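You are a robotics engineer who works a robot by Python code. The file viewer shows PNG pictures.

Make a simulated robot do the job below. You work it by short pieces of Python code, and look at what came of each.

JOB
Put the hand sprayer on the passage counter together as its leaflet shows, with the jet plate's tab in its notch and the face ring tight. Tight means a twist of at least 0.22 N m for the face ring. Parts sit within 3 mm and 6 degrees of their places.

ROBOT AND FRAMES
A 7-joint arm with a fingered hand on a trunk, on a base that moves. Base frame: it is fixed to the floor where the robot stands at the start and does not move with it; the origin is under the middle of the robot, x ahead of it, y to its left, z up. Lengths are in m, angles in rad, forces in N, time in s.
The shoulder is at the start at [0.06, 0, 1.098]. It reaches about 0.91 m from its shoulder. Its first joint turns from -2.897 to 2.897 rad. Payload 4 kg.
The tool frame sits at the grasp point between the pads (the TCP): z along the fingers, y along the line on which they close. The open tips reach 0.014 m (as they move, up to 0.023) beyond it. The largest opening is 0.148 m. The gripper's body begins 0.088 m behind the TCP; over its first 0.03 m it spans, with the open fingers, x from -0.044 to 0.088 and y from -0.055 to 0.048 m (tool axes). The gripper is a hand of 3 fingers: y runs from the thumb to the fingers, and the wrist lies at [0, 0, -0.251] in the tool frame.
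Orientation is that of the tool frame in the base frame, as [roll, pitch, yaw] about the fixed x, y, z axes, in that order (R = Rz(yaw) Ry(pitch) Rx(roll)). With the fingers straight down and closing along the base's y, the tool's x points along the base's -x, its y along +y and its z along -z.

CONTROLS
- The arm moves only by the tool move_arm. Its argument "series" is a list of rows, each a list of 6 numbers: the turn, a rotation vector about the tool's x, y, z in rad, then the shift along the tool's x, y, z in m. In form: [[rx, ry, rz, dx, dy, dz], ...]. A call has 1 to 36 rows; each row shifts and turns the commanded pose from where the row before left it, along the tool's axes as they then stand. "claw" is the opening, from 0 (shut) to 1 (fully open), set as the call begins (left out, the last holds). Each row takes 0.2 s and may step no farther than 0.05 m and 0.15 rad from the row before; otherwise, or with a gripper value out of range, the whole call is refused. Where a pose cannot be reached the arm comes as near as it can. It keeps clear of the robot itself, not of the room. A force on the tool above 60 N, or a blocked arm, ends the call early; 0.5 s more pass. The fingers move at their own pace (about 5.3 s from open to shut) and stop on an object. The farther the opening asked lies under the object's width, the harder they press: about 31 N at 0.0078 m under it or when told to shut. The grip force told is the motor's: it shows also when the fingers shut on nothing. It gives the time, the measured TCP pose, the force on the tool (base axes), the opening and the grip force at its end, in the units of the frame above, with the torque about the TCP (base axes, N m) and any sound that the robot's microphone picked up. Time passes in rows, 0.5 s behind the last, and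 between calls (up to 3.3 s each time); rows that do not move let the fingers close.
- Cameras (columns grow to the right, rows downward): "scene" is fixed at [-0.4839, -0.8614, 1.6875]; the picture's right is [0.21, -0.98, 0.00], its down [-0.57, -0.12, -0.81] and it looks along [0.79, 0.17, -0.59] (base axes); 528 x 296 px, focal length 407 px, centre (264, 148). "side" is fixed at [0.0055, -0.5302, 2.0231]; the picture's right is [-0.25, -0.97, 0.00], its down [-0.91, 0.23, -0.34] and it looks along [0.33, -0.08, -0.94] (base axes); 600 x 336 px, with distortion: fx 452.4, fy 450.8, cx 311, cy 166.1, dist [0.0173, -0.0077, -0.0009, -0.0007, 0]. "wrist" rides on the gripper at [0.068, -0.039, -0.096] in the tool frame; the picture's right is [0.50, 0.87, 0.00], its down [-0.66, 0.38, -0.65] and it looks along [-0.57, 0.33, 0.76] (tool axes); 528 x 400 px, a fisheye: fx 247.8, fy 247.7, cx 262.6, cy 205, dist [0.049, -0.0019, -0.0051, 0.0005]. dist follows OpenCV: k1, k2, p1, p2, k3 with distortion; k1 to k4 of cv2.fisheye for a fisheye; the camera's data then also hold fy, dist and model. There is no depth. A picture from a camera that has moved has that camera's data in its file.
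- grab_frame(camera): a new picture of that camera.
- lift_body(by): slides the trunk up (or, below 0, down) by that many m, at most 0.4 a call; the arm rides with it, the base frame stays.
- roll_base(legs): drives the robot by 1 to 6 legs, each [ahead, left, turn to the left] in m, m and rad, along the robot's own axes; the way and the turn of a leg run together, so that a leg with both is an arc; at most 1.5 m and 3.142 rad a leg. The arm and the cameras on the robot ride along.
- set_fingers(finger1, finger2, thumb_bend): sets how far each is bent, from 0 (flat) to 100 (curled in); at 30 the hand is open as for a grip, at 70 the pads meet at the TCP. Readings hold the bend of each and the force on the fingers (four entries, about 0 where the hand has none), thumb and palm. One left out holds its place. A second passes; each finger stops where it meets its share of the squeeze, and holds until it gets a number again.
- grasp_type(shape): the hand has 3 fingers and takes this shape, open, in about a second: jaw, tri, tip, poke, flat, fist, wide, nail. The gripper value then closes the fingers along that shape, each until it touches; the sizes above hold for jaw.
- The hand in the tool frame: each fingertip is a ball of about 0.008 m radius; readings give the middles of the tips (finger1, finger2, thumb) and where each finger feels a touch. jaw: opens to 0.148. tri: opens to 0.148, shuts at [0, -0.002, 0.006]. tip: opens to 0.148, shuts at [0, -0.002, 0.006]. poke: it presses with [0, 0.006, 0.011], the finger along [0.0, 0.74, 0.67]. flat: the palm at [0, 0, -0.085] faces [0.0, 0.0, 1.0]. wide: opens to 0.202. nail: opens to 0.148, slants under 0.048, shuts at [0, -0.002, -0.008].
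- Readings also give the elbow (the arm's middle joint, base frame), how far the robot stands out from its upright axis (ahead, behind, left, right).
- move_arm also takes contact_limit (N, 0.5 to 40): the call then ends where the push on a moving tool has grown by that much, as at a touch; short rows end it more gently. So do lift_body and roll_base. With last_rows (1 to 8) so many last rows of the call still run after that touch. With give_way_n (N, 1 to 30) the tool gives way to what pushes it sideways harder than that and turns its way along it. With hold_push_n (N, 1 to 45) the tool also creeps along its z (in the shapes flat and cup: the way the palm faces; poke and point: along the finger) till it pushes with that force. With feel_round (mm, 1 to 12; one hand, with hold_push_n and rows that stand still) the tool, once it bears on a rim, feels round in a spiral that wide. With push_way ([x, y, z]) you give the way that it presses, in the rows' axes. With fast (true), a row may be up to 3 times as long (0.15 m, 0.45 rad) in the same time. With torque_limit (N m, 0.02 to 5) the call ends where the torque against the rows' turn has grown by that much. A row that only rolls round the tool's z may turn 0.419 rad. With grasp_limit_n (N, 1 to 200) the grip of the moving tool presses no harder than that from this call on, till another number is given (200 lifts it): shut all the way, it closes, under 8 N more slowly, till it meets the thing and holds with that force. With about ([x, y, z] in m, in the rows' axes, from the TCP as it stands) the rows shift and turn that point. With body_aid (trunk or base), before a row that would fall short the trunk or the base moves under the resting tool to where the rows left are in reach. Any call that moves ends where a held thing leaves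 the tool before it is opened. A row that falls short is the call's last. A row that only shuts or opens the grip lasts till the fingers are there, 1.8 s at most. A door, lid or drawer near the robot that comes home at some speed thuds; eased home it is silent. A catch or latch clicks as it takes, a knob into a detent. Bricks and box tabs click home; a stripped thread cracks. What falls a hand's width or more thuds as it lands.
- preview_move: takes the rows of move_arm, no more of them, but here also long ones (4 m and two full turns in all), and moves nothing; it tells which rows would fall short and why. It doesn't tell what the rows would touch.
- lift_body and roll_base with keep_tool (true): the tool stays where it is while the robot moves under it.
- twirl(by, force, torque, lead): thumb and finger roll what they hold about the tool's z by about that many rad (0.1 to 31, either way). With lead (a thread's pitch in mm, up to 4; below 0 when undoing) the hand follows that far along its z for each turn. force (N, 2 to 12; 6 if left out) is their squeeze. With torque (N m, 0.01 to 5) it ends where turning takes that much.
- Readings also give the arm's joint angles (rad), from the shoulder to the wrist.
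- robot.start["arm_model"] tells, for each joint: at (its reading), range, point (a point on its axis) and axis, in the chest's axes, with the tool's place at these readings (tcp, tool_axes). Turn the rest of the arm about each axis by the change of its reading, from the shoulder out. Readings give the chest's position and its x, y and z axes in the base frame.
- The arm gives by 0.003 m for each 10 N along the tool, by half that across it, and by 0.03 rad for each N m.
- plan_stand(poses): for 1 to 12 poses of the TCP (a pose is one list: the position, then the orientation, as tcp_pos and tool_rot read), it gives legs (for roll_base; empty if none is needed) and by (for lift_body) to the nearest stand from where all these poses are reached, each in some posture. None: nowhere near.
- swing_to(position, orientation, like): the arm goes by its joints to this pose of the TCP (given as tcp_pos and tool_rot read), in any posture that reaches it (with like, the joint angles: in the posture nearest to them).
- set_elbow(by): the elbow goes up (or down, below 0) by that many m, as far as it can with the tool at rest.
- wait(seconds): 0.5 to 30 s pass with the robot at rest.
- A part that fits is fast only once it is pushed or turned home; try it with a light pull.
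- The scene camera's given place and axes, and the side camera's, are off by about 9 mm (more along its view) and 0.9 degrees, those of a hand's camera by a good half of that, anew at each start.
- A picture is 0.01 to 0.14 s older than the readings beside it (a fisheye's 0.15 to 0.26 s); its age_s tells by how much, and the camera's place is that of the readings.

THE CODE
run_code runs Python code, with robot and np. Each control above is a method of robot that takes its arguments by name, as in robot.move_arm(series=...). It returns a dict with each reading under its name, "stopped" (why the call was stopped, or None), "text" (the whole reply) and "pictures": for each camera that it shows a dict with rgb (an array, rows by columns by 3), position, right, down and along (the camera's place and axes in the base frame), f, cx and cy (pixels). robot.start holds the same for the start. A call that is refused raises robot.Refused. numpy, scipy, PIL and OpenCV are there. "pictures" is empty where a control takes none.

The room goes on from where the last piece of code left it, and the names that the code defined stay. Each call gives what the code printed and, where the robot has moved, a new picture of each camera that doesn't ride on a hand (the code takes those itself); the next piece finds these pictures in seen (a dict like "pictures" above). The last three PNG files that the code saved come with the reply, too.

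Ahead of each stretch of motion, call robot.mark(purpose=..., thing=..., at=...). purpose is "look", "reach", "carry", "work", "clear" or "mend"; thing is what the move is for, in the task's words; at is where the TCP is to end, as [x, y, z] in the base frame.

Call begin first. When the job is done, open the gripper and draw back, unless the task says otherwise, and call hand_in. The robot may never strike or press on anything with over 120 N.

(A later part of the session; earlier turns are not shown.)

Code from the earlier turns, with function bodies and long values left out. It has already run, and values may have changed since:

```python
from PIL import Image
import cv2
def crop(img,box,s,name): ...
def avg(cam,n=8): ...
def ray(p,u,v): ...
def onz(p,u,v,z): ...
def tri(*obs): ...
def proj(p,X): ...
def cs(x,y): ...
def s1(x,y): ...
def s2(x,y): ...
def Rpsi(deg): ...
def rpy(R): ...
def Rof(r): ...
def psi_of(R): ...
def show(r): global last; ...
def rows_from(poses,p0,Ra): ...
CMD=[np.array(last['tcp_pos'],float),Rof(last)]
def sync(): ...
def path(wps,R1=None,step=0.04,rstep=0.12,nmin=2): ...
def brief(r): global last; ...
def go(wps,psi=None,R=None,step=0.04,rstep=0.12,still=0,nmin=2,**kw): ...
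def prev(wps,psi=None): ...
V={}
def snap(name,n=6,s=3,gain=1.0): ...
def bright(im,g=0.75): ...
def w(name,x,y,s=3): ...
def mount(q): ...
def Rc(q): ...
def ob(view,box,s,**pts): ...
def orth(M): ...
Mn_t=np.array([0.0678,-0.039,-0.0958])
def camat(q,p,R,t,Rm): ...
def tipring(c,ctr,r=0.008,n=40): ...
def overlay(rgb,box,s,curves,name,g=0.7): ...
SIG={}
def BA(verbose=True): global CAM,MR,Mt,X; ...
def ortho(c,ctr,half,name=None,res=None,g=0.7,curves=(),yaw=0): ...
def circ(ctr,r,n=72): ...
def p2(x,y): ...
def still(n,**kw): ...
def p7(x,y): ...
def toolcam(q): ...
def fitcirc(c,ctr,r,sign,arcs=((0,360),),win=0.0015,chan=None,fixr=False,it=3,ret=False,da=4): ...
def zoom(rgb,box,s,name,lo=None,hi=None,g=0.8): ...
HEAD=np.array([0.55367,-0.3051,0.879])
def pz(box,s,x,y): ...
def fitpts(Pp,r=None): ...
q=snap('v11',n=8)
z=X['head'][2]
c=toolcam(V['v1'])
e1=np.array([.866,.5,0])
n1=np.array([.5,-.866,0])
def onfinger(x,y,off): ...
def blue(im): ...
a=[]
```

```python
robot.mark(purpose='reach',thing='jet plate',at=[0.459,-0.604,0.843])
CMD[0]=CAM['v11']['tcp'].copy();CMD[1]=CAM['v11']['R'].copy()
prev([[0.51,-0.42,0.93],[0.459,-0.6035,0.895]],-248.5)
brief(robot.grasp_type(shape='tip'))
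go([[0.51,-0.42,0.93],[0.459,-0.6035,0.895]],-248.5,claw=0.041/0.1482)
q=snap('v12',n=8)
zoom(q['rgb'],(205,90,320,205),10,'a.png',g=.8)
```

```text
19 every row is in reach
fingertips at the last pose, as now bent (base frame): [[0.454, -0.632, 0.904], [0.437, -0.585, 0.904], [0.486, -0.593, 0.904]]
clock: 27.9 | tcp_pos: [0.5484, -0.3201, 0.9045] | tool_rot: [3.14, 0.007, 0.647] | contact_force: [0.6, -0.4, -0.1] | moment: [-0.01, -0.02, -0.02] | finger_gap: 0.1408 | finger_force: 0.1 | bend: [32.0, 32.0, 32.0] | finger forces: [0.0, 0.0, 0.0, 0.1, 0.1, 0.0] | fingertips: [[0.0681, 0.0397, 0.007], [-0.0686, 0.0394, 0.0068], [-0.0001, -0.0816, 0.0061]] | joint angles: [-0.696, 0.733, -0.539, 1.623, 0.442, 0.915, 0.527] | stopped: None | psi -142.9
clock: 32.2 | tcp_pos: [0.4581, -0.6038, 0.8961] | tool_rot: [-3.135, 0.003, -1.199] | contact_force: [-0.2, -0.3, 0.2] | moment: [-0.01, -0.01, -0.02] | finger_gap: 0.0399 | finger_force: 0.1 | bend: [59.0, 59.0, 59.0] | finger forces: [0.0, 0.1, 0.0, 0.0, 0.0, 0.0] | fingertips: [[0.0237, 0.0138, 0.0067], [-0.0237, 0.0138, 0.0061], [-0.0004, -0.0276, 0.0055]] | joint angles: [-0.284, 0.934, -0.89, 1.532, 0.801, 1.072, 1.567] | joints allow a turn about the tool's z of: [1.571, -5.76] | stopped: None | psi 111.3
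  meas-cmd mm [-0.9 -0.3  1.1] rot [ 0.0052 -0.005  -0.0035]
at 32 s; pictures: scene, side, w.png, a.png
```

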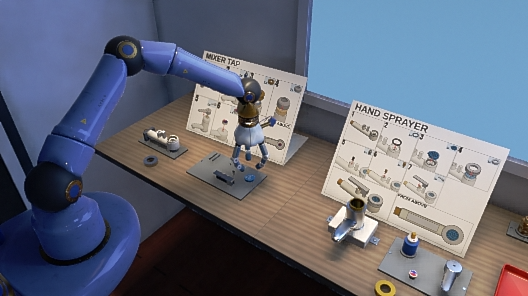

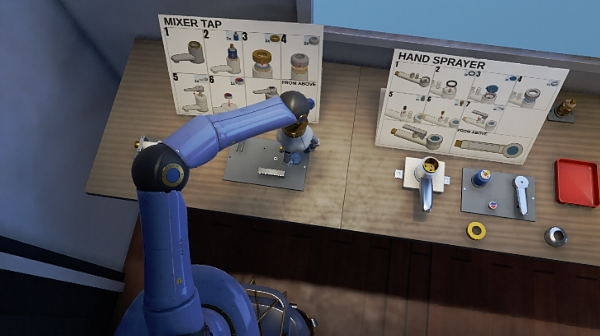

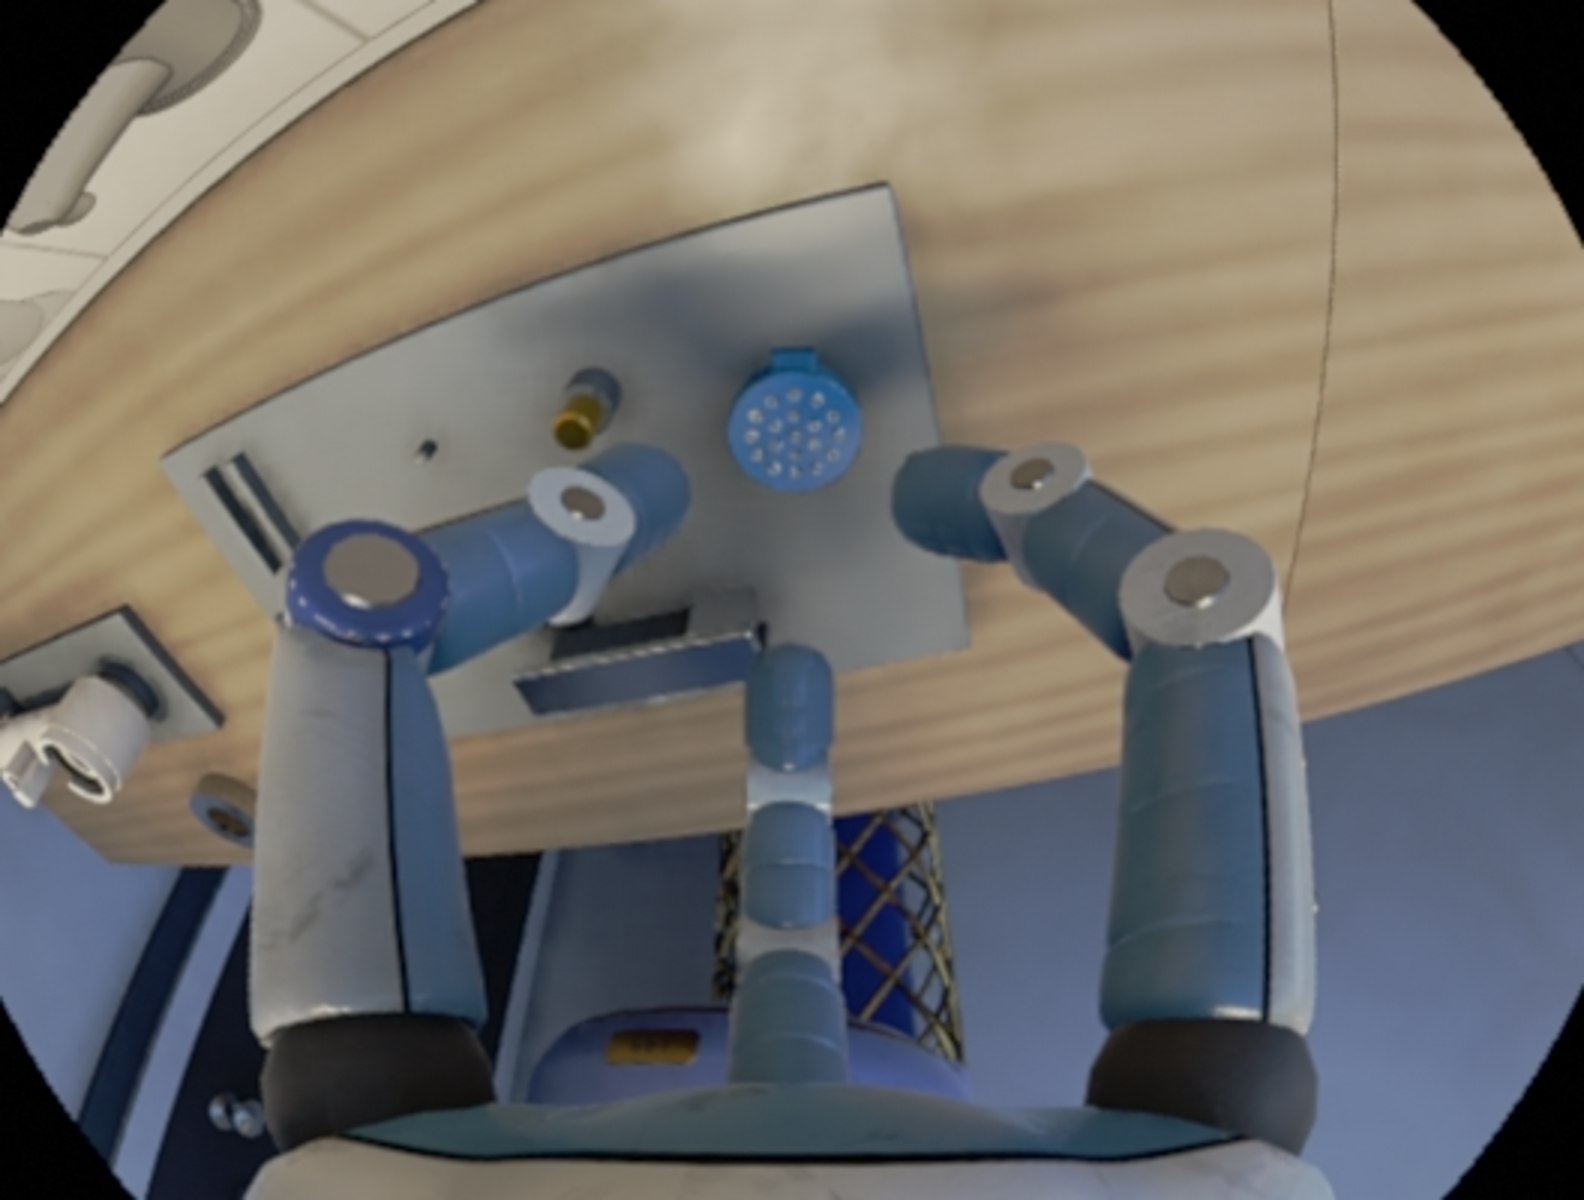

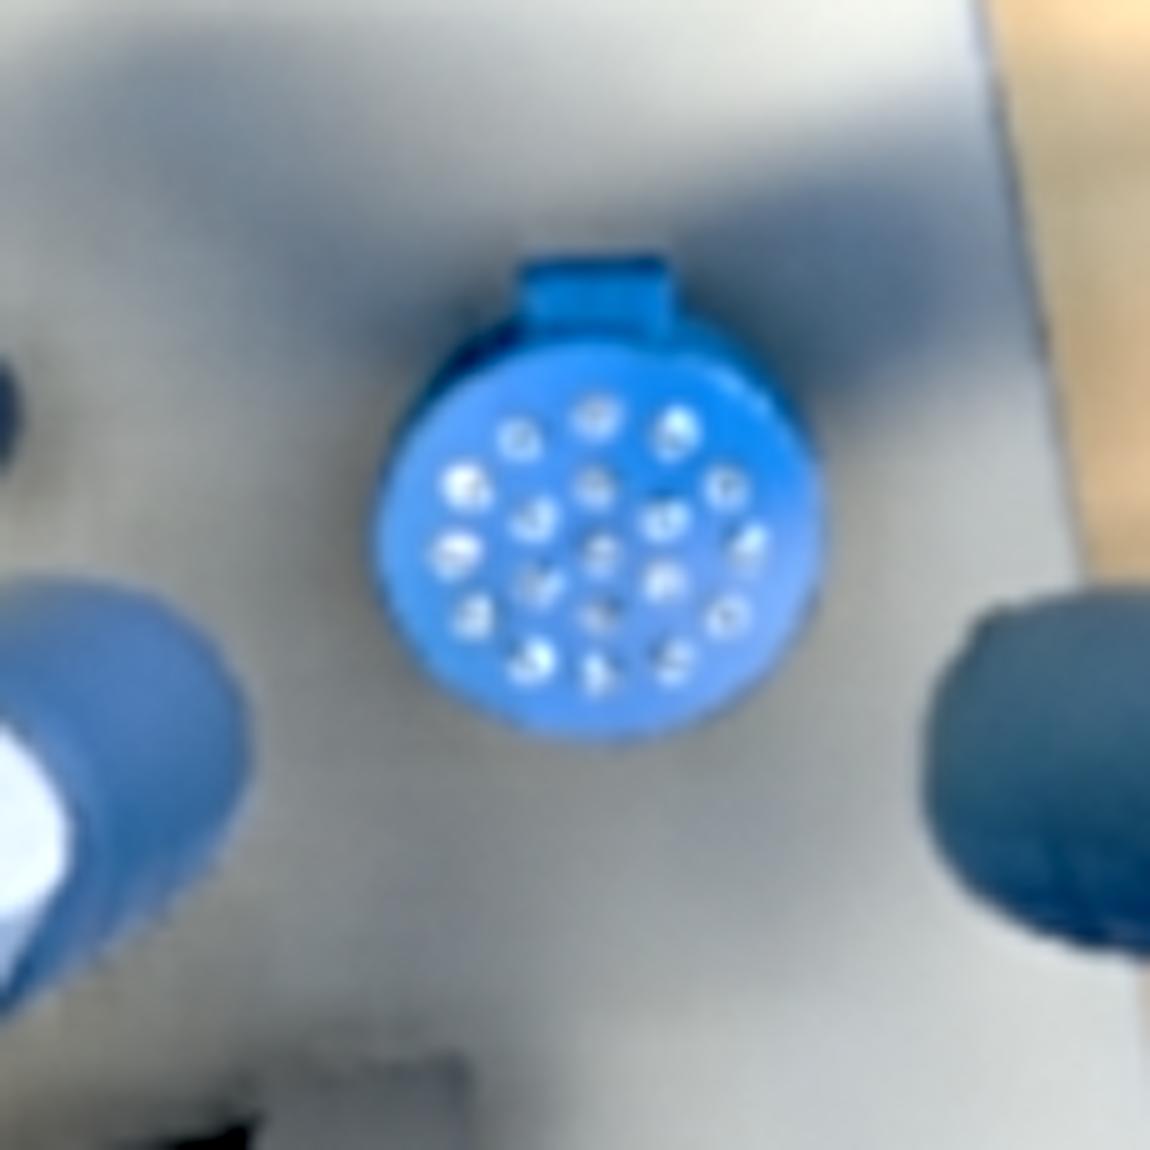

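```python
ob('v12',(0,0),3,mat_br=(889,184),mat_bl=(160,460),mat_fr=(969,648),plunger=(574,431),pl_br=(122,611),pl_fr=(217,729))
ob('v12',(205,90),10,jet=(601,548))
for v in V: SIG[(v,'jet')]=0.7;SIG[(v,'plunger')]=0.6
BA()
c=CAM['v12'];jc,_=fitcirc(c,X['jet'],0.016,-1,arcs=((45,240),),chan=blue)
print(c['R'].T@(jc-c['tcp']))
c=toolcam(V['v12']);print(onfinger(1033,472,.009),onfinger(1197,582,.010))
zoom(V['v12']['rgb'],(160,180,270,250),12,'a.png',g=.7)
zoom(V['v12']['rgb'],(0,195,95,290),12,'b.png',g=.9)
zoom(V['v12']['rgb'],(170,110,225,160),16,'c.png',g=.7)
```

```text
cost 140.58531787183642 356 mount [ 0.  -0.9 -3.7  6.7  0.8 -8. ] sd [0.5 0.5 0.8 1.1 1.  1.4]
mat_fl [ 0.4525 -0.3898  0.8267] [0.4 0.4 0.8]
mat_fr [ 0.3631 -0.5997  0.827 ] [0.4 0.4 0.8]
mat_br [ 0.4913 -0.6546  0.8272] [0.4 0.4 0.8]
mat_bl [ 0.5805 -0.4433  0.8268] [0.4 0.4 0.8]
scr_l [ 0.5137 -0.4225  0.829 ] [0.4 0.4 0.9]
scr_r [ 0.4296 -0.6213  0.8292] [0.4 0.6 0.9]
seal [ 0.4791 -0.4663  0.8289] [0.4 0.4 0.9]
jet [ 0.4581 -0.6035  0.8357] [0.4 0.5 0.9]
lev_fl [ 0.4393 -0.4894  0.8503] [0.4 0.5 1.3]
lev_bl [ 0.4537 -0.4954  0.8504] [0.5 0.6 1.3]
lev_fr [ 0.4102 -0.5576  0.8505] [0.4 0.6 0.9]
lev_br [ 0.4248 -0.5639  0.8507] [0.4 0.6 0.9]
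pin [ 0.5142 -0.5235  0.8294] [0.7 0.7 1.6]
rail1 [ 0.5262 -0.4453  0.832 ] [0.8 0.5 1.8]
rail2 [ 0.521  -0.4582  0.8315] [0.8 0.5 1.7]
plunger [ 0.4945 -0.5702  0.85  ] [0.4 0.5 0.8]
pl_fr [ 0.5069 -0.3244  0.827 ] [0.5 0.5 0.9]
pl_br [ 0.5704 -0.3511  0.8265] [0.5 0.5 0.8]
pl_fl [ 0.5782 -0.1562  0.8268] [2.  1.3 1.9]
ring [ 0.4761 -0.254   0.8327] [0.6 0.5 0.9]
head [ 0.5525 -0.3061  0.8752] [0.5 0.6 1.4]
bore [ 0.5774 -0.2476  0.8787] [0.5 0.5 1.6]
post [ 0.5684 -0.269   0.8894] [0.5 0.5 1. ]
spring [ 0.4705 -0.547   0.8411] [0.4 0.7 0.9]
hole [ 0.5525 -0.3059  0.8711] [0.5 0.7 1.7]
nto1 [ 0.5528 -0.2866  0.8784] [0.5 0.5 1. ]
nto2 [ 0.5663 -0.2926  0.8779] [0.5 0.6 1. ]
po1 [ 0.5659 -0.2625  0.8904] [0.5 0.5 1.1]
po2 [ 0.5748 -0.2663  0.8902] [0.5 0.5 1.1]
po3 [ 0.562  -0.2718  0.8887] [0.5 0.5 1. ]
po4 [ 0.571  -0.2755  0.8889] [0.5 0.5 1. ]
floorf [ 0.5606 -0.2864  0.8709] [0.7 0.8 2.1]
v0 [-0.0329 -0.5685  1.106 ] [1.2 0.1 0.6] [1.2 0.1 0.6]
v1 [ 0.3608 -0.5326  1.0215] [-0.1 -0.6 -1.1] [0.8 2.4 1.5]
v2 [ 0.4588 -0.4766  0.9545] [ 1.4  0.4 -0.5] [ 0.8  1.4 -0.5]
vs [ 0.0956 -0.2945  1.1063] [ 0.1 -0.7 -0.1] None
v3 [ 0.4803 -0.4669  0.8601] [-0.8  0.1  0.1] [ 1.3 -0.4  0.1]
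v4 [ 0.4806 -0.4651  0.8274] [ 1. -0.  0.] [ 1. -0.  0.]
v6 [ 0.4802 -0.4663  0.8567] [ 0.2  0.2 -0.2] [ 0.5 -1.  -0.8]
v7 [ 0.5389 -0.3475  0.9133] [0.8 0.1 0.3] [ 1.9 -1.5 -1.7]
v8 [ 0.5544 -0.3054  0.8843] [ 1.1 -0.8  0. ] [ 1.9 -0.4 -1.8]
v9 [ 0.5541 -0.305   0.8766] [-0.1 -0.4  0.5] [-0.1 -0.4  0.5]
v10 [ 0.5547 -0.3066  0.876 ] [ 0.1  0.6 -1.1] [ 0.1  0.6 -1.1]
v11 [ 0.5479 -0.3192  0.9044] [-0.4  1.  -0.2] [-1.7  1.  -2.7]
v12 [ 0.4588 -0.6042  0.896 ] [ 0.7 -0.4 -0.1] [-0.2 -0.7  1. ]
  res v8 mat_fr [ 1.4 -0. ]
  res v11 mat_br [-1.  -0.6]
  res v12 pl_fr [2.  0.1]
  circle [ 457.76 -603.48  835.66] dia 31.75 med res 0.05 49 / 49
[-0.00079334  0.00112807  0.0603577 ]
[ 43.7 -10.8] [ 54.2 -43.3]
at 32 s; pictures: a.png, b.png, c.png
```

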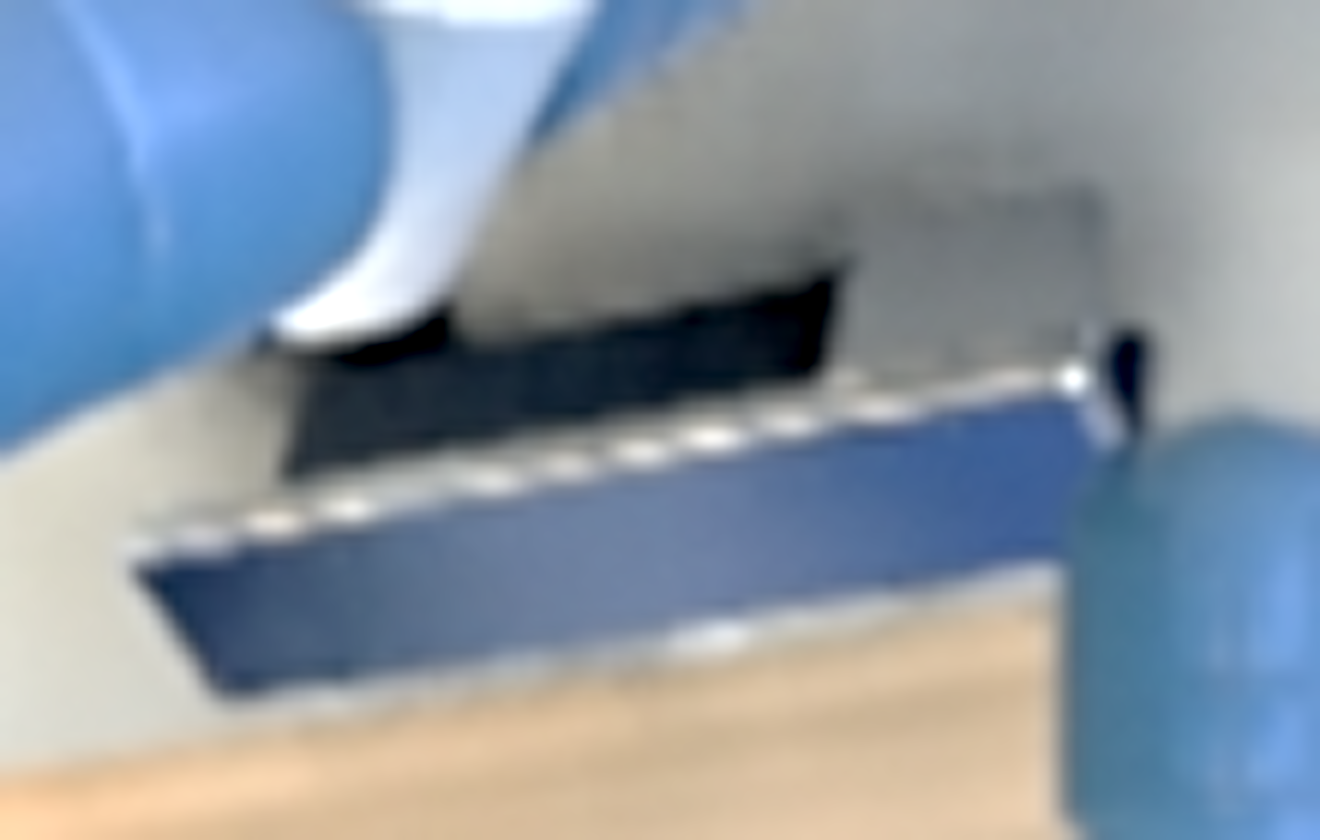

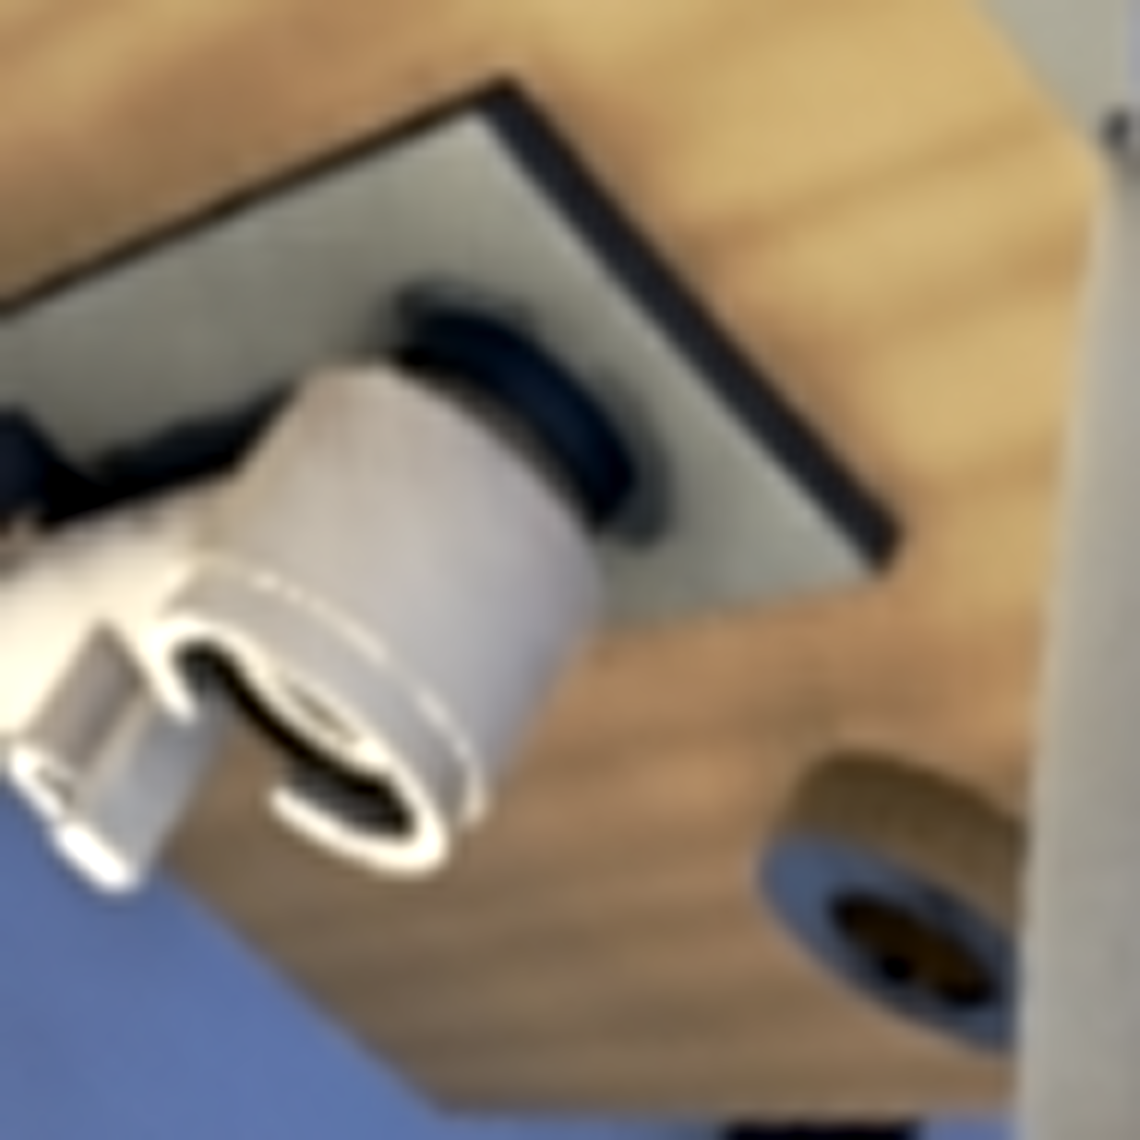

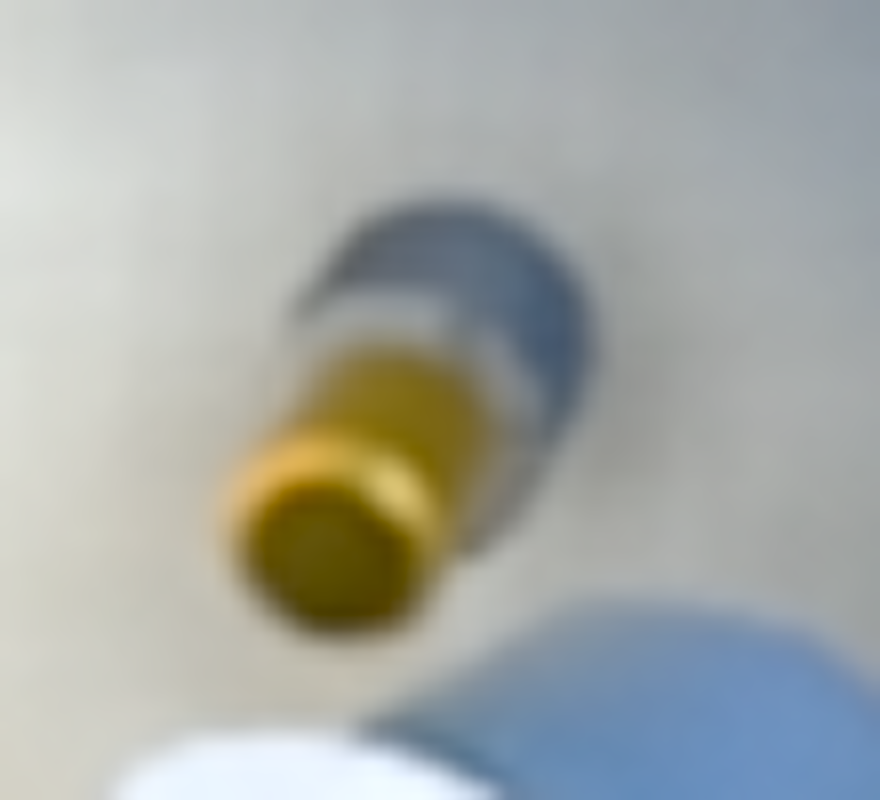

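```python
ob('v12',(0,195),12,pl_br=(478,112),pl_fr=(874,578));ob('v12',(170,110),16,plunger=(333,555))
d=np.r_[jc[:2],0.843]-CAM['v12']['tcp'];T=CMD[0]+d
go([T+[0,0,0.016]],step=0.02)
r=go([T],step=0.005,contact_limit=3)
if not r['stopped']:
    q=snap('v13');print(q['position']-q['R']@Mn_t)
    crop(bright(q['rgb']),(130,90,400,290),5,'a.png')
    still(5,claw=0,grasp_limit_n=8)
q=snap('v14')
```

```text
clock: 33.1 | tcp_pos: [0.4578, -0.6026, 0.8581] | tool_rot: [-3.136, 0.004, -1.196] | contact_force: [-0.5, -0.4, 0.0] | moment: [0.01, -0.02, 0.01] | finger_gap: 0.0399 | finger_force: 0.1 | bend: [59.0, 59.0, 59.0] | finger forces: [0.0, 0.1, 0.1, 0.0, 0.1, 0.0] | fingertips: [[0.0237, 0.0138, 0.0067], [-0.0237, 0.0138, 0.0061], [-0.0004, -0.0276, 0.0055]] | joint angles: [-0.279, 1.0, -0.869, 1.552, 0.869, 1.012, 1.525] | joints allow a turn about the tool's z of: [1.571, -5.76] | stopped: None | psi 111.5
  meas-cmd mm [-0.2  0.2  0.1] rot [ 0.0058 -0.0037 -0.0005]
clock: 34.4 | tcp_pos: [0.4596, -0.6017, 0.8518] | tool_rot: [-3.136, 0.004, -1.194] | contact_force: [0.2, -0.2, 2.6] | moment: [0.04, 0.05, -0.01] | finger_gap: 0.0399 | finger_force: 0.0 | bend: [59.0, 59.0, 59.0] | finger forces: [0.0, 1.8, 0.0, 0.0, 0.0, 0.0] | fingertips: [[0.0237, 0.0138, 0.0067], [-0.0237, 0.0138, 0.0061], [-0.0004, -0.0276, 0.0055]] | touch: [-, [-0.0261, 0.0105, 0.0149], -] | joint angles: [-0.272, 1.012, -0.859, 1.546, 0.874, 1.002, 1.525] | joints allow a turn about the tool's z of: [1.571, -5.76] | stopped in row 4: the force on the tool changed by as much as was asked; the commanded pose now lies on the row's line, as far along as the tool got | stopped: stopped in row 4: the force on the tool changed by as much as was asked; the commanded pose now lies on the row's line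, as far along as the tool got | psi 111.6
at 34 s; pictures: scene, side, w.png
```

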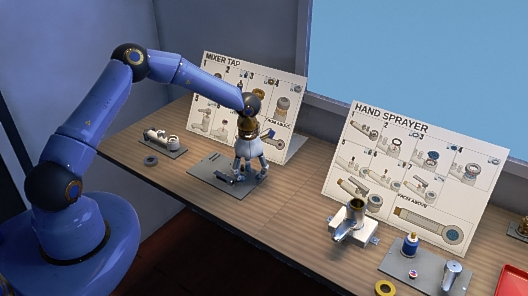

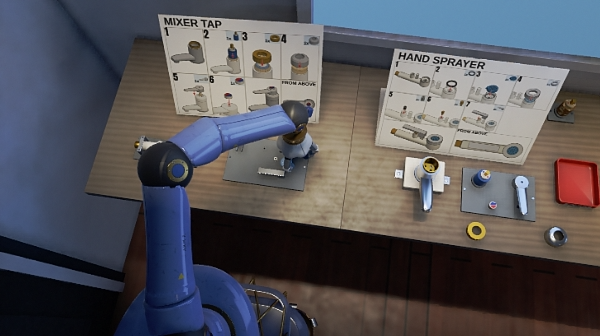

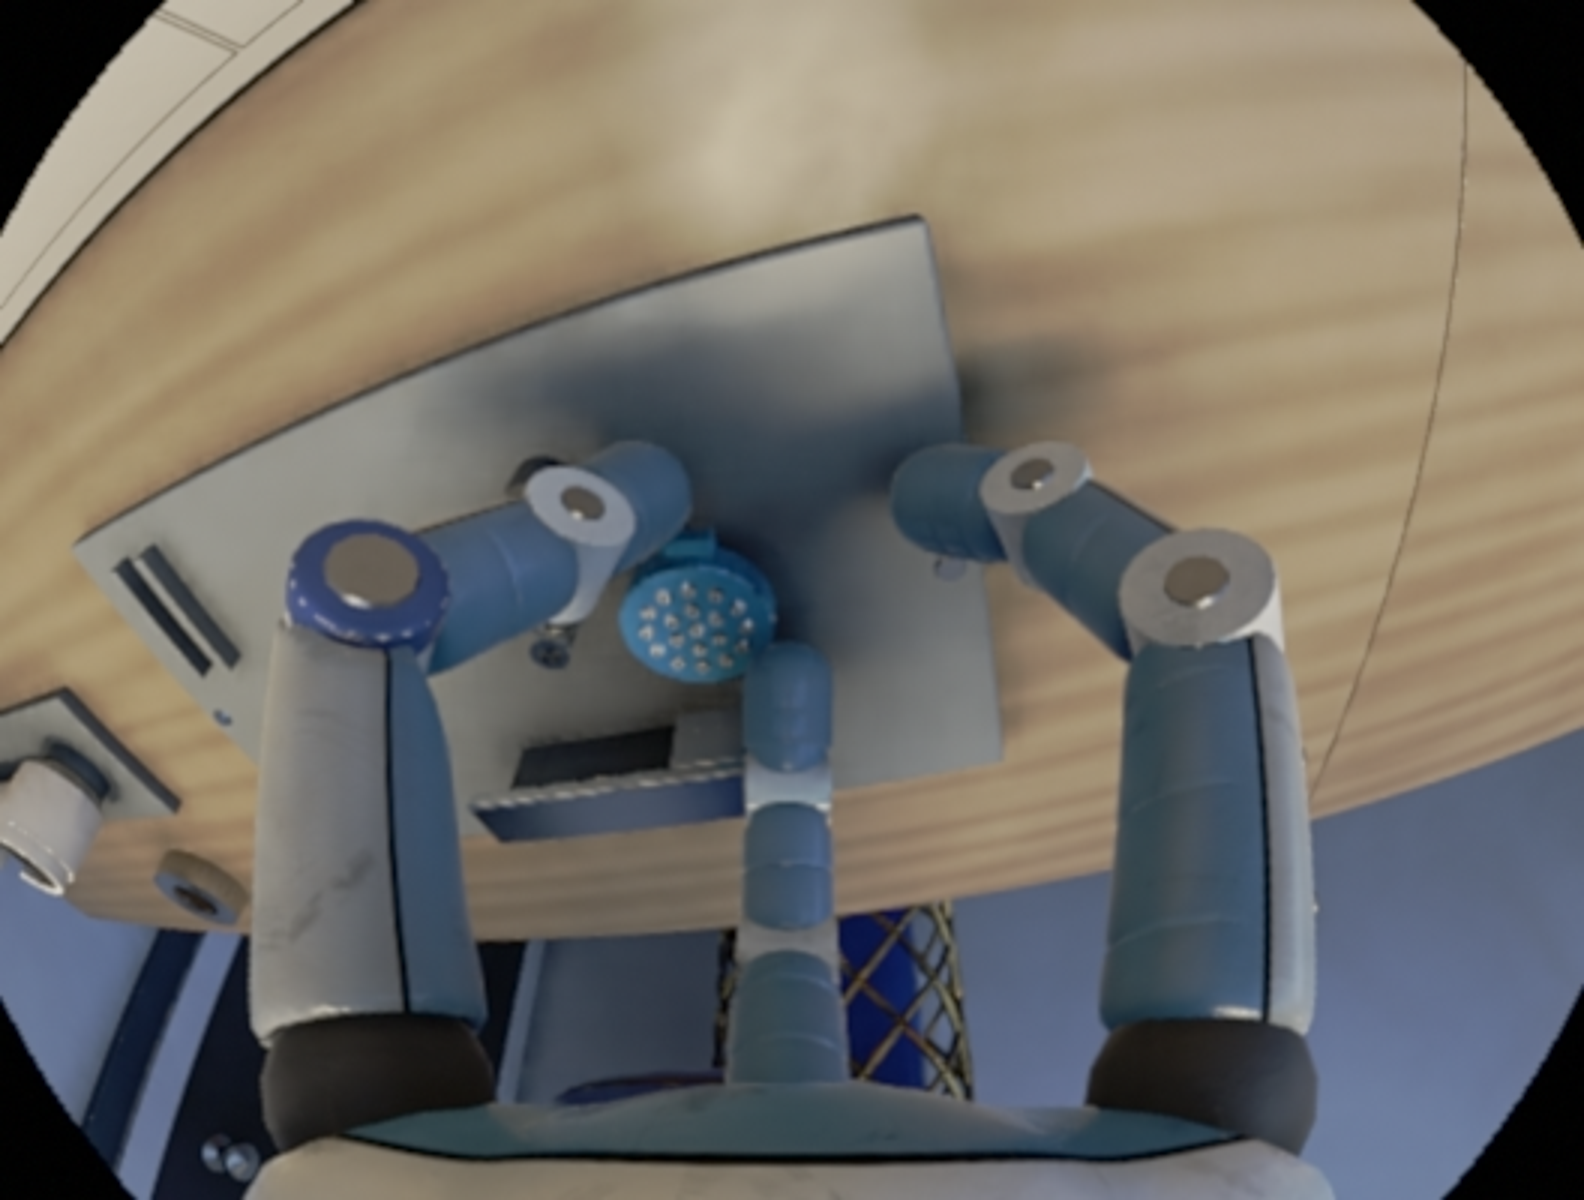

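```python
ob('v14',(0,0),3,mat_br=(923,219),mat_bl=(72,546),mat_fr=(1003,762),scr_l=(222,718),spring=(550,655))
BA(False);c=CAM['v14'];print(c['tcp'],X['spring'])
j0=onz(c,698/3-.5,621/3-.5,0.8355)
jc,_=fitcirc(c,j0,0.016,-1,arcs=((45,165),(235,270)),chan=blue)
for k in ['plunger','spring','lev_br','lev_fr','lev_bl']:
    d=X[k]-jc;print(k,np.hypot(*d[:2]).round(4),np.degrees(np.arctan2(d[1],d[0])).round(1))
overlay(c['rgb'],(130,130,300,290),7,[proj(c,circ(jc,.016)),proj(c,circ(X['plunger'],.005)),proj(c,circ(np.r_[X['plunger'][:2],.827],.007)),proj(c,circ(X['spring'],.005)),proj(c,[X[k] for k in ['lev_fl','lev_bl','lev_br','lev_fr','lev_fl']])],'a.png')
C2=avg('scene',4);crop(C2['rgb'],(180,130,290,210),10,'b.png')
```

```text
cost 145.5945364758205 372 mount [ 0.3 -0.9 -3.6  6.1  0.9 -7.7] sd [0.4 0.4 0.8 1.  1.  1.4]
  res v8 mat_fr [1.3 0. ]
  res v11 mat_br [-0.9 -0.8]
  res v12 pl_fr [1.3 0. ]
[ 0.45959388 -0.60252162  0.85057735] [ 0.47063085 -0.54689059  0.84106892]
  circle [ 453.95 -573.26  835.5 ] dia 32.41 med res 0.10 37 / 39
plunger 0.0408 5.1
spring 0.0312 57.7
lev_br 0.0306 161.6
lev_fr 0.0464 159.9
lev_bl 0.0781 90.1
at 34 s; pictures: a.png, b.png
```

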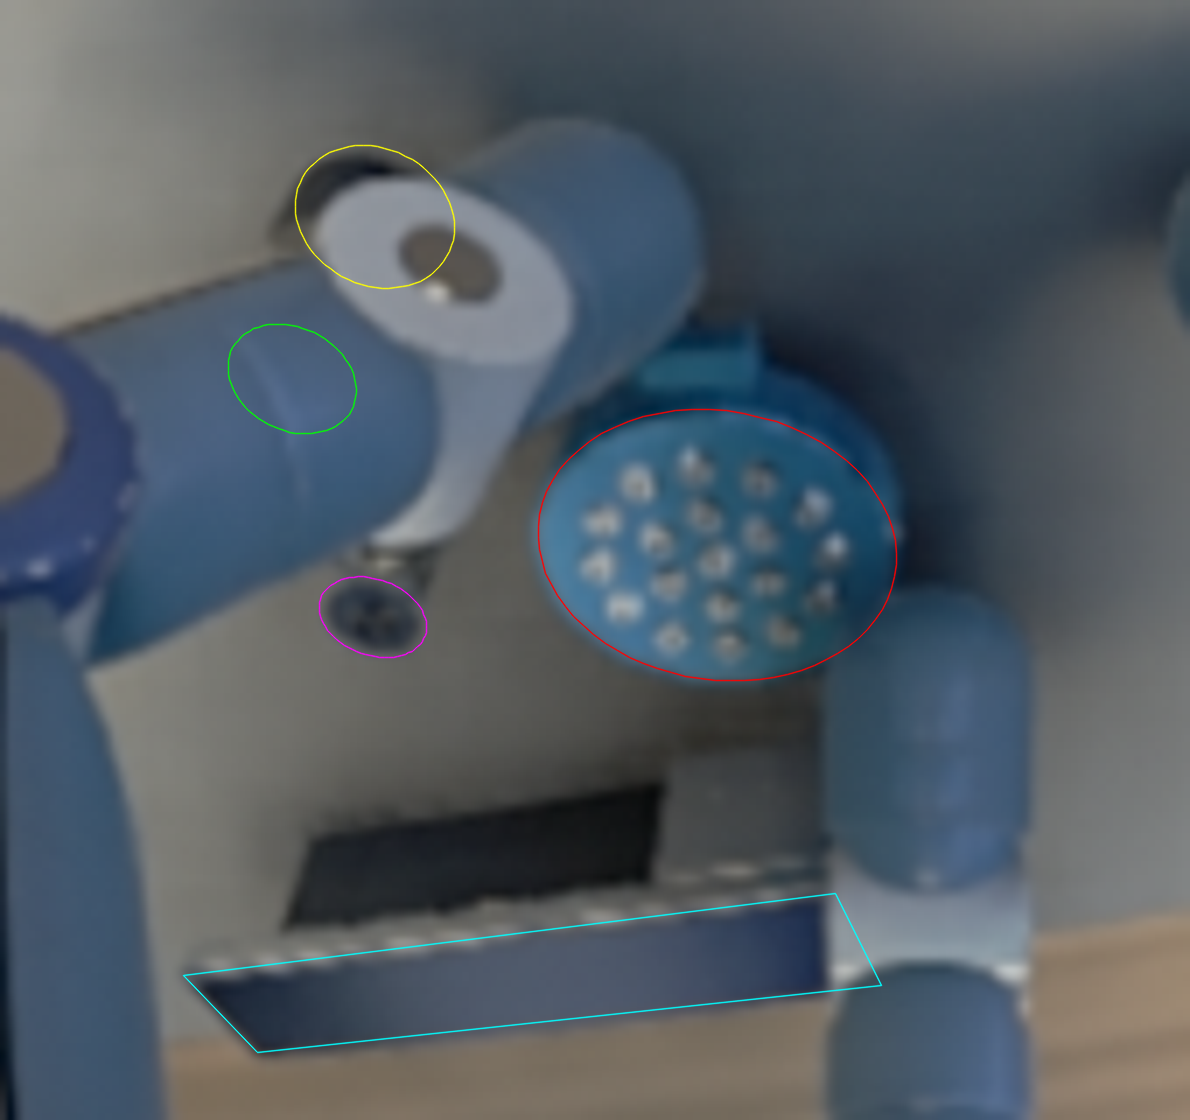

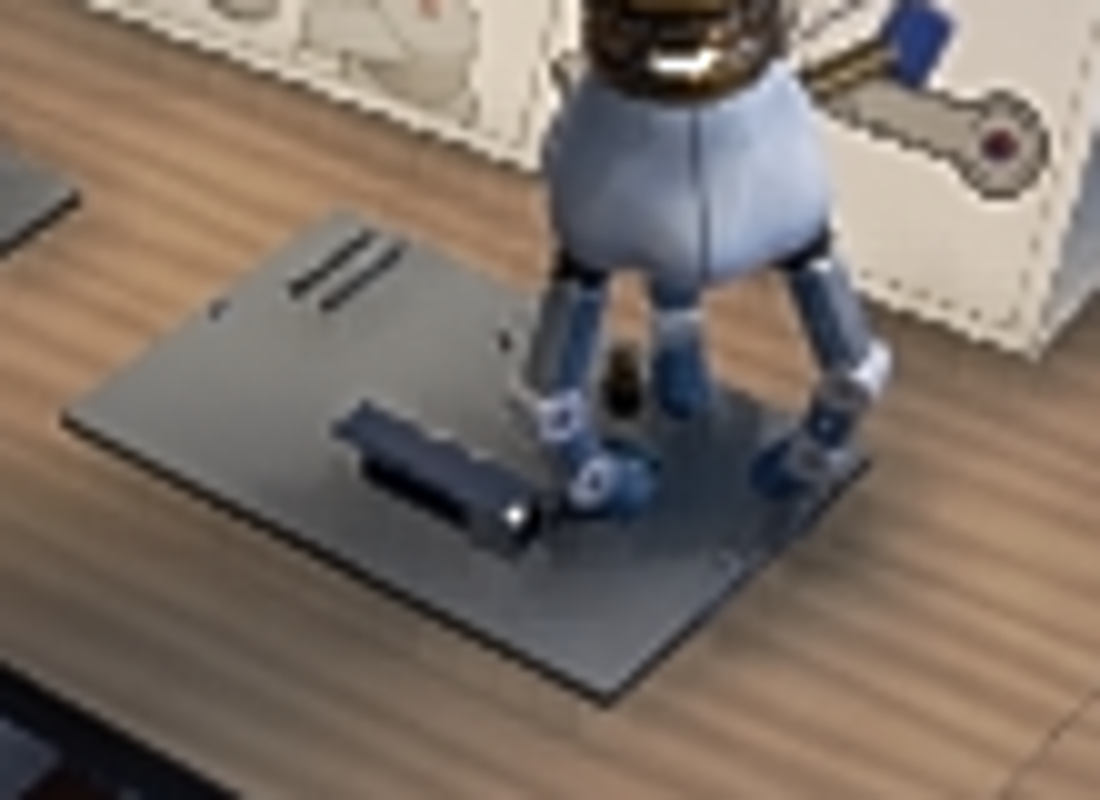

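```python
def fingerpts(tcp,psi,rt,shape='tip'):
    R=Rpsi(psi);out=[]
    rts=rt if np.ndim(rt) else [rt]*3
    for e,r_ in zip(([.866,.5,0],[-.866,.5,0],[0,-1,0]),rts):
        e=np.array(e)
        f=lambda ys:np.interp(r_,[8,14,27.4,49,82],ys)
        J=np.array([[r_,6],[f([27.3,32.5,43.7,60.6,78]),f([-7.2,-8.3,-10.8,-14.6,-17.2])],[f([43.5,47,54.2,63.9,66.3]),f([-37.8,-39.5,-43.3,-48.2,-49.7])]])*1e-3
        t=np.linspace(0,1,12)[:,None];Q=np.vstack([J[0]+(J[1]-J[0])*t,J[1]+(J[2]-J[1])*t])
        out.append(np.array(tcp)+(np.outer(Q[:,0],e)+np.outer(Q[:,1],[0,0,1]))@R.T)
    return np.vstack(out),np.tile(np.r_[np.linspace(8.3,9.2,12),np.full(12,9.5)],3)*1e-3
def dcyl(Pp,top,r):
    a=np.hypot(*(Pp[:,:2]-top[:2]).T)-r;b=Pp[:,2]-top[2];return np.where((a>0)&(b>0),np.hypot(a,b),np.maximum(a,b))
def dbox(Pp,top,ax,hl,hw):
    d=Pp-top;n=np.array([ax[1],-ax[0]]);v=np.stack([np.abs(d[:,:2]@ax)-hl,np.abs(d[:,:2]@n)-hw,d[:,2]],1)
    return np.linalg.norm(np.maximum(v,0),axis=1)+np.minimum(v.max(1),0)
LC=np.mean([X[k] for k in ['lev_fl','lev_bl','lev_br','lev_fr']],0);LA=(X['lev_fl']+X['lev_bl']-X['lev_br']-X['lev_fr'])[:2]/2;print(LC,np.linalg.norm(LA),np.degrees(np.arctan2(LA[1],LA[0])));LA/=np.linalg.norm(LA)
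def clear(tcp,psi,rt):
    Pp,rr=fingerpts(tcp,psi,rt)
    return np.array([(dcyl(Pp,X['plunger'],.0052)-rr).min(),(dcyl(Pp,X['spring'],.005)-rr).min(),(dbox(Pp,LC,LA,.0375,.008)-rr).min()])*1e3
c=CAM['v14'];a=onz(c,*pz((130,130),7,693,465),.8365);b=onz(c,*pz((130,130),7,730,645),.8365);print('tab az',np.degrees(np.arctan2(*(a-b)[1::-1])))
for ps in range(40,161,4): print(ps,'fingers at',(ps+30)%120,clear(np.r_[jc[:2],.843],ps,27.4).round(1))
for y in [-0.59,-0.595,-0.6,-0.605,-0.61]:
    print(y,[(x,max((round(clear([x,y,.843],ps,27.4).min(),1),ps) for ps in range(92,134,2))) for x in [0.45,0.455,0.46,0.465]])
```

```text
[ 0.43214083 -0.52633371  0.85051692] 0.07419203351273772 67.01876489088978
tab az -33.89267931437596
40 fingers at 70 [20.2 -6.8  5.9]
44 fingers at 74 [18.3 -4.7  7.8]
48 fingers at 78 [16.3 -2.6  9.7]
52 fingers at 82 [14.2 -0.5  9.9]
56 fingers at 86 [12.   1.5  7. ]
60 fingers at 90 [9.6 3.4 4.2]
64 fingers at 94 [7.1 5.3 1.6]
68 fingers at 98 [ 4.6  7.2 -0.9]
72 fingers at 102 [ 1.9  9.1 -3.2]
76 fingers at 106 [-0.8 10.9 -5.1]
80 fingers at 110 [-3.5 12.8 -6.7]
84 fingers at 114 [-6.3 14.6 -8.4]
88 fingers at 118 [-9.  16.  -9.1]
92 fingers at 2 [-10.3  14.3 -10.3]
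96 fingers at 6 [-10.9  12.5 -10.8]
100 fingers at 10 [-10.   10.6 -11.7]
104 fingers at 14 [ -7.8   8.8 -11.8]
108 fingers at 18 [ -5.    6.9 -12.7]
112 fingers at 22 [ -2.3   5.  -13.1]
116 fingers at 26 [  0.5   3.1 -13.1]
120 fingers at 30 [  3.2   1.2 -13.1]
124 fingers at 34 [  5.8  -0.8 -13.1]
128 fingers at 38 [  8.3  -2.9 -11. ]
132 fingers at 42 [10.7 -5.  -8.6]
136 fingers at 46 [13.  -7.1 -6.5]
140 fingers at 50 [15.2 -9.3 -4.4]
144 fingers at 54 [ 17.3 -10.4  -2.3]
148 fingers at 58 [ 19.2 -10.9  -0.1]
152 fingers at 62 [ 21.1 -10.1   1.9]
156 fingers at 66 [22.1 -8.9  3.9]
160 fingers at 70 [20.2 -6.8  5.9]
-0.59 [(0.45, (np.float64(1.0), 132)), (0.455, (np.float64(-2.6), 132)), (0.46, (np.float64(-2.0), 92)), (0.465, (np.float64(2.3), 92))]
-0.595 [(0.45, (np.float64(-1.2), 132)), (0.455, (np.float64(-4.3), 112)), (0.46, (np.float64(-0.2), 92)), (0.465, (np.float64(4.2), 92))]
-0.6 [(0.45, (np.float64(1.6), 110)), (0.455, (np.float64(-0.0), 112)), (0.46, (np.float64(1.6), 92)), (0.465, (np.float64(6.1), 92))]
-0.605 [(0.45, (np.float64(6.0), 110)), (0.455, (np.float64(4.7), 112)), (0.46, (np.float64(5.0), 112)), (0.465, (np.float64(8.0), 92))]
-0.61 [(0.45, (np.float64(10.5), 110)), (0.455, (np.float64(9.6), 112)), (0.46, (np.float64(9.9), 112)), (0.465, (np.float64(10.7), 112))]
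at 34 s; pictures: none, as the robot has not moved
```

```python
robot.mark(purpose='mend',thing='jet plate',at=[0.454,-0.5733,0.843])
CMD[0]=CAM['v14']['tcp'].copy();CMD[1]=CAM['v14']['R'].copy()
go([CMD[0]+[0,0,0.021]],step=0.015)
go([np.r_[jc[:2],0.870]],60.5,step=0.02)
q=snap('v15')
```

```text
clock: 35.1 | tcp_pos: [0.4586, -0.6019, 0.8716] | tool_rot: [-3.132, 0.001, -1.195] | contact_force: [0.0, 0.6, -0.2] | moment: [0.02, 0.03, 0.0] | finger_gap: 0.0396 | finger_force: 0.1 | bend: [59.0, 59.0, 59.0] | finger forces: [0.0, 0.0, 0.0, 0.0, 0.1, 0.0] | fingertips: [[0.0237, 0.0138, 0.0067], [-0.0247, 0.0141, 0.0059], [-0.0004, -0.0276, 0.0055]] | joint angles: [-0.284, 0.976, -0.88, 1.55, 0.846, 1.031, 1.539] | joints allow a turn about the tool's z of: [1.571, -5.76] | stopped: None | psi 111.5
  meas-cmd mm [-1.   0.6  0. ] rot [-0.0005 -0.0033  0.0006]
clock: 37.4 | tcp_pos: [0.4531, -0.5733, 0.8706] | tool_rot: [-3.141, -0.008, -2.091] | contact_force: [0.8, 0.0, -0.1] | moment: [0.0, 0.0, -0.01] | finger_gap: 0.0396 | finger_force: 0.0 | bend: [59.0, 59.0, 59.0] | finger forces: [0.0, 0.0, 0.0, 0.0, 0.1, 0.0] | fingertips: [[0.0237, 0.0138, 0.0067], [-0.0247, 0.0141, 0.0059], [-0.0004, -0.0276, 0.0055]] | joint angles: [-0.449, 1.031, -1.045, 1.653, 0.995, 1.073, 2.365] | joints allow a turn about the tool's z of: [0.698, -6.283] | stopped: None | psi 60.2
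  meas-cmd mm [-0.8 -0.   0.6] rot [-0.0072  0.0034 -0.0053]
at 37 s; pictures: scene, side, w.png
```

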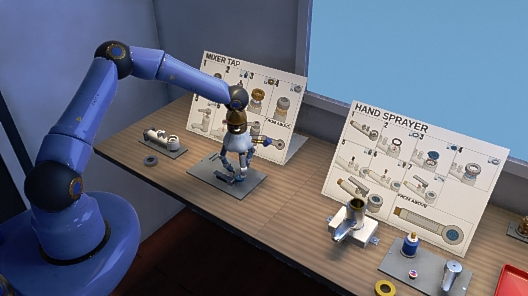

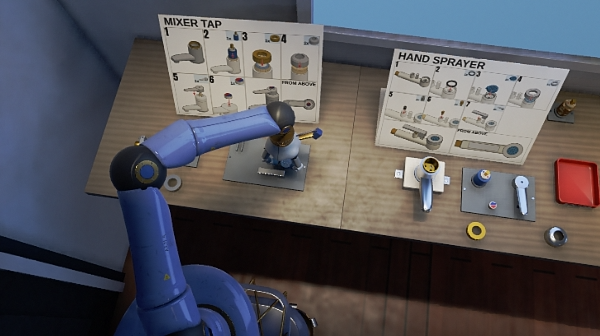

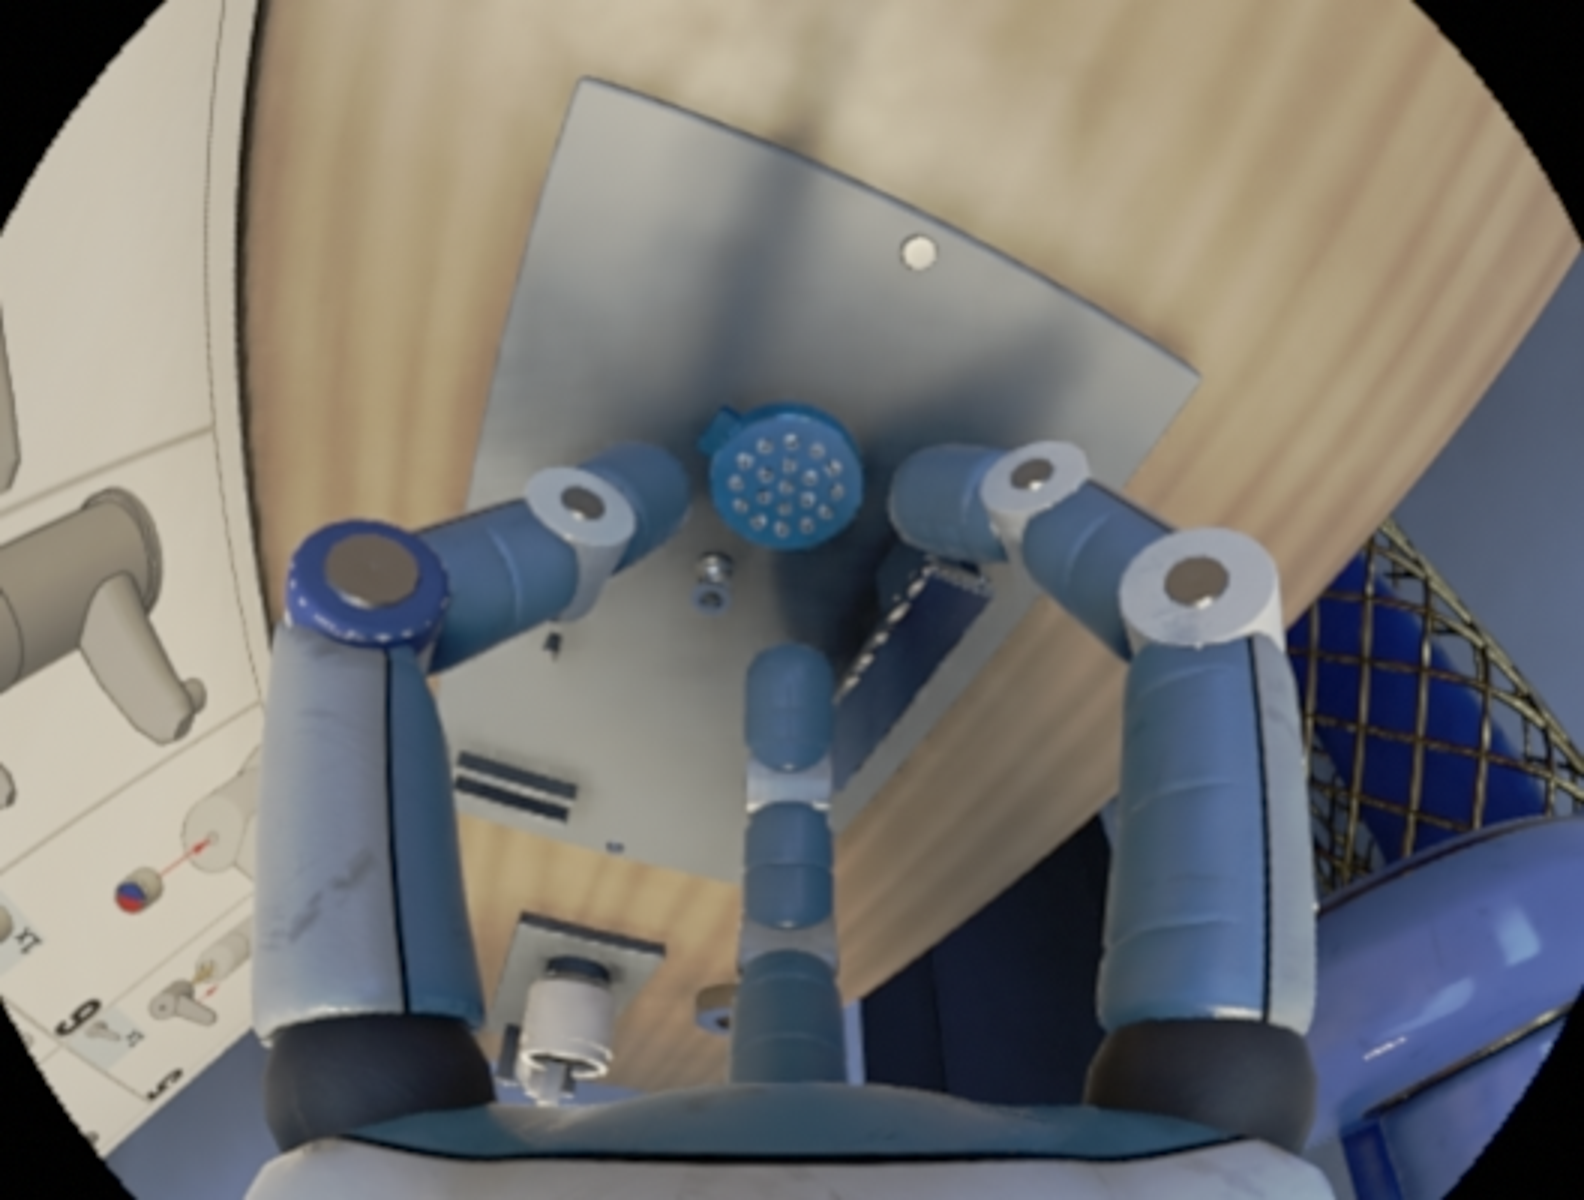

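```python
ob('v15',(0,0),3,mat_br=(582,77),mat_fr=(1202,377),scr_r=(919,252),scr_l=(615,850),spring=(710,600),pl_br=(521,921),pl_fr=(666,957))
BA(False);c=CAM['v15'];print(c['tcp'],X['spring'],psi_of(c['R']),c['R'][:,2])
jc,_=fitcirc(c,jc,0.016,-1,arcs=((10,170),),chan=blue)
print(c['R'].T@(jc-c['tcp']))
ortho(c,jc,0.028,'a.png',curves=[.016,.0195])
zoom(c['rgb'],(160,295,230,375),12,'b.png')
```

```text
cost 156.25166006953586 392 mount [ 0.2 -0.6 -3.8  6.8  1.4 -7.3] sd [0.4 0.4 0.8 1.  0.9 1.3]
  res v8 mat_fr [1.4 0.1]
  res v11 mat_br [-1.1 -0.7]
  res v12 pl_fr [1.1 0.1]
[ 0.45344592 -0.5734628   0.87038643] [ 0.47079344 -0.54694058  0.8412092 ] 60.205911840541745 [-0.00283861 -0.00872294 -0.99995793]
  circle [ 454.03 -573.2   835.5 ] dia 32.16 med res 0.05 40 / 40
[-0.00082769 -0.00031219  0.03488104]
at 37 s; pictures: a.png, b.png
```

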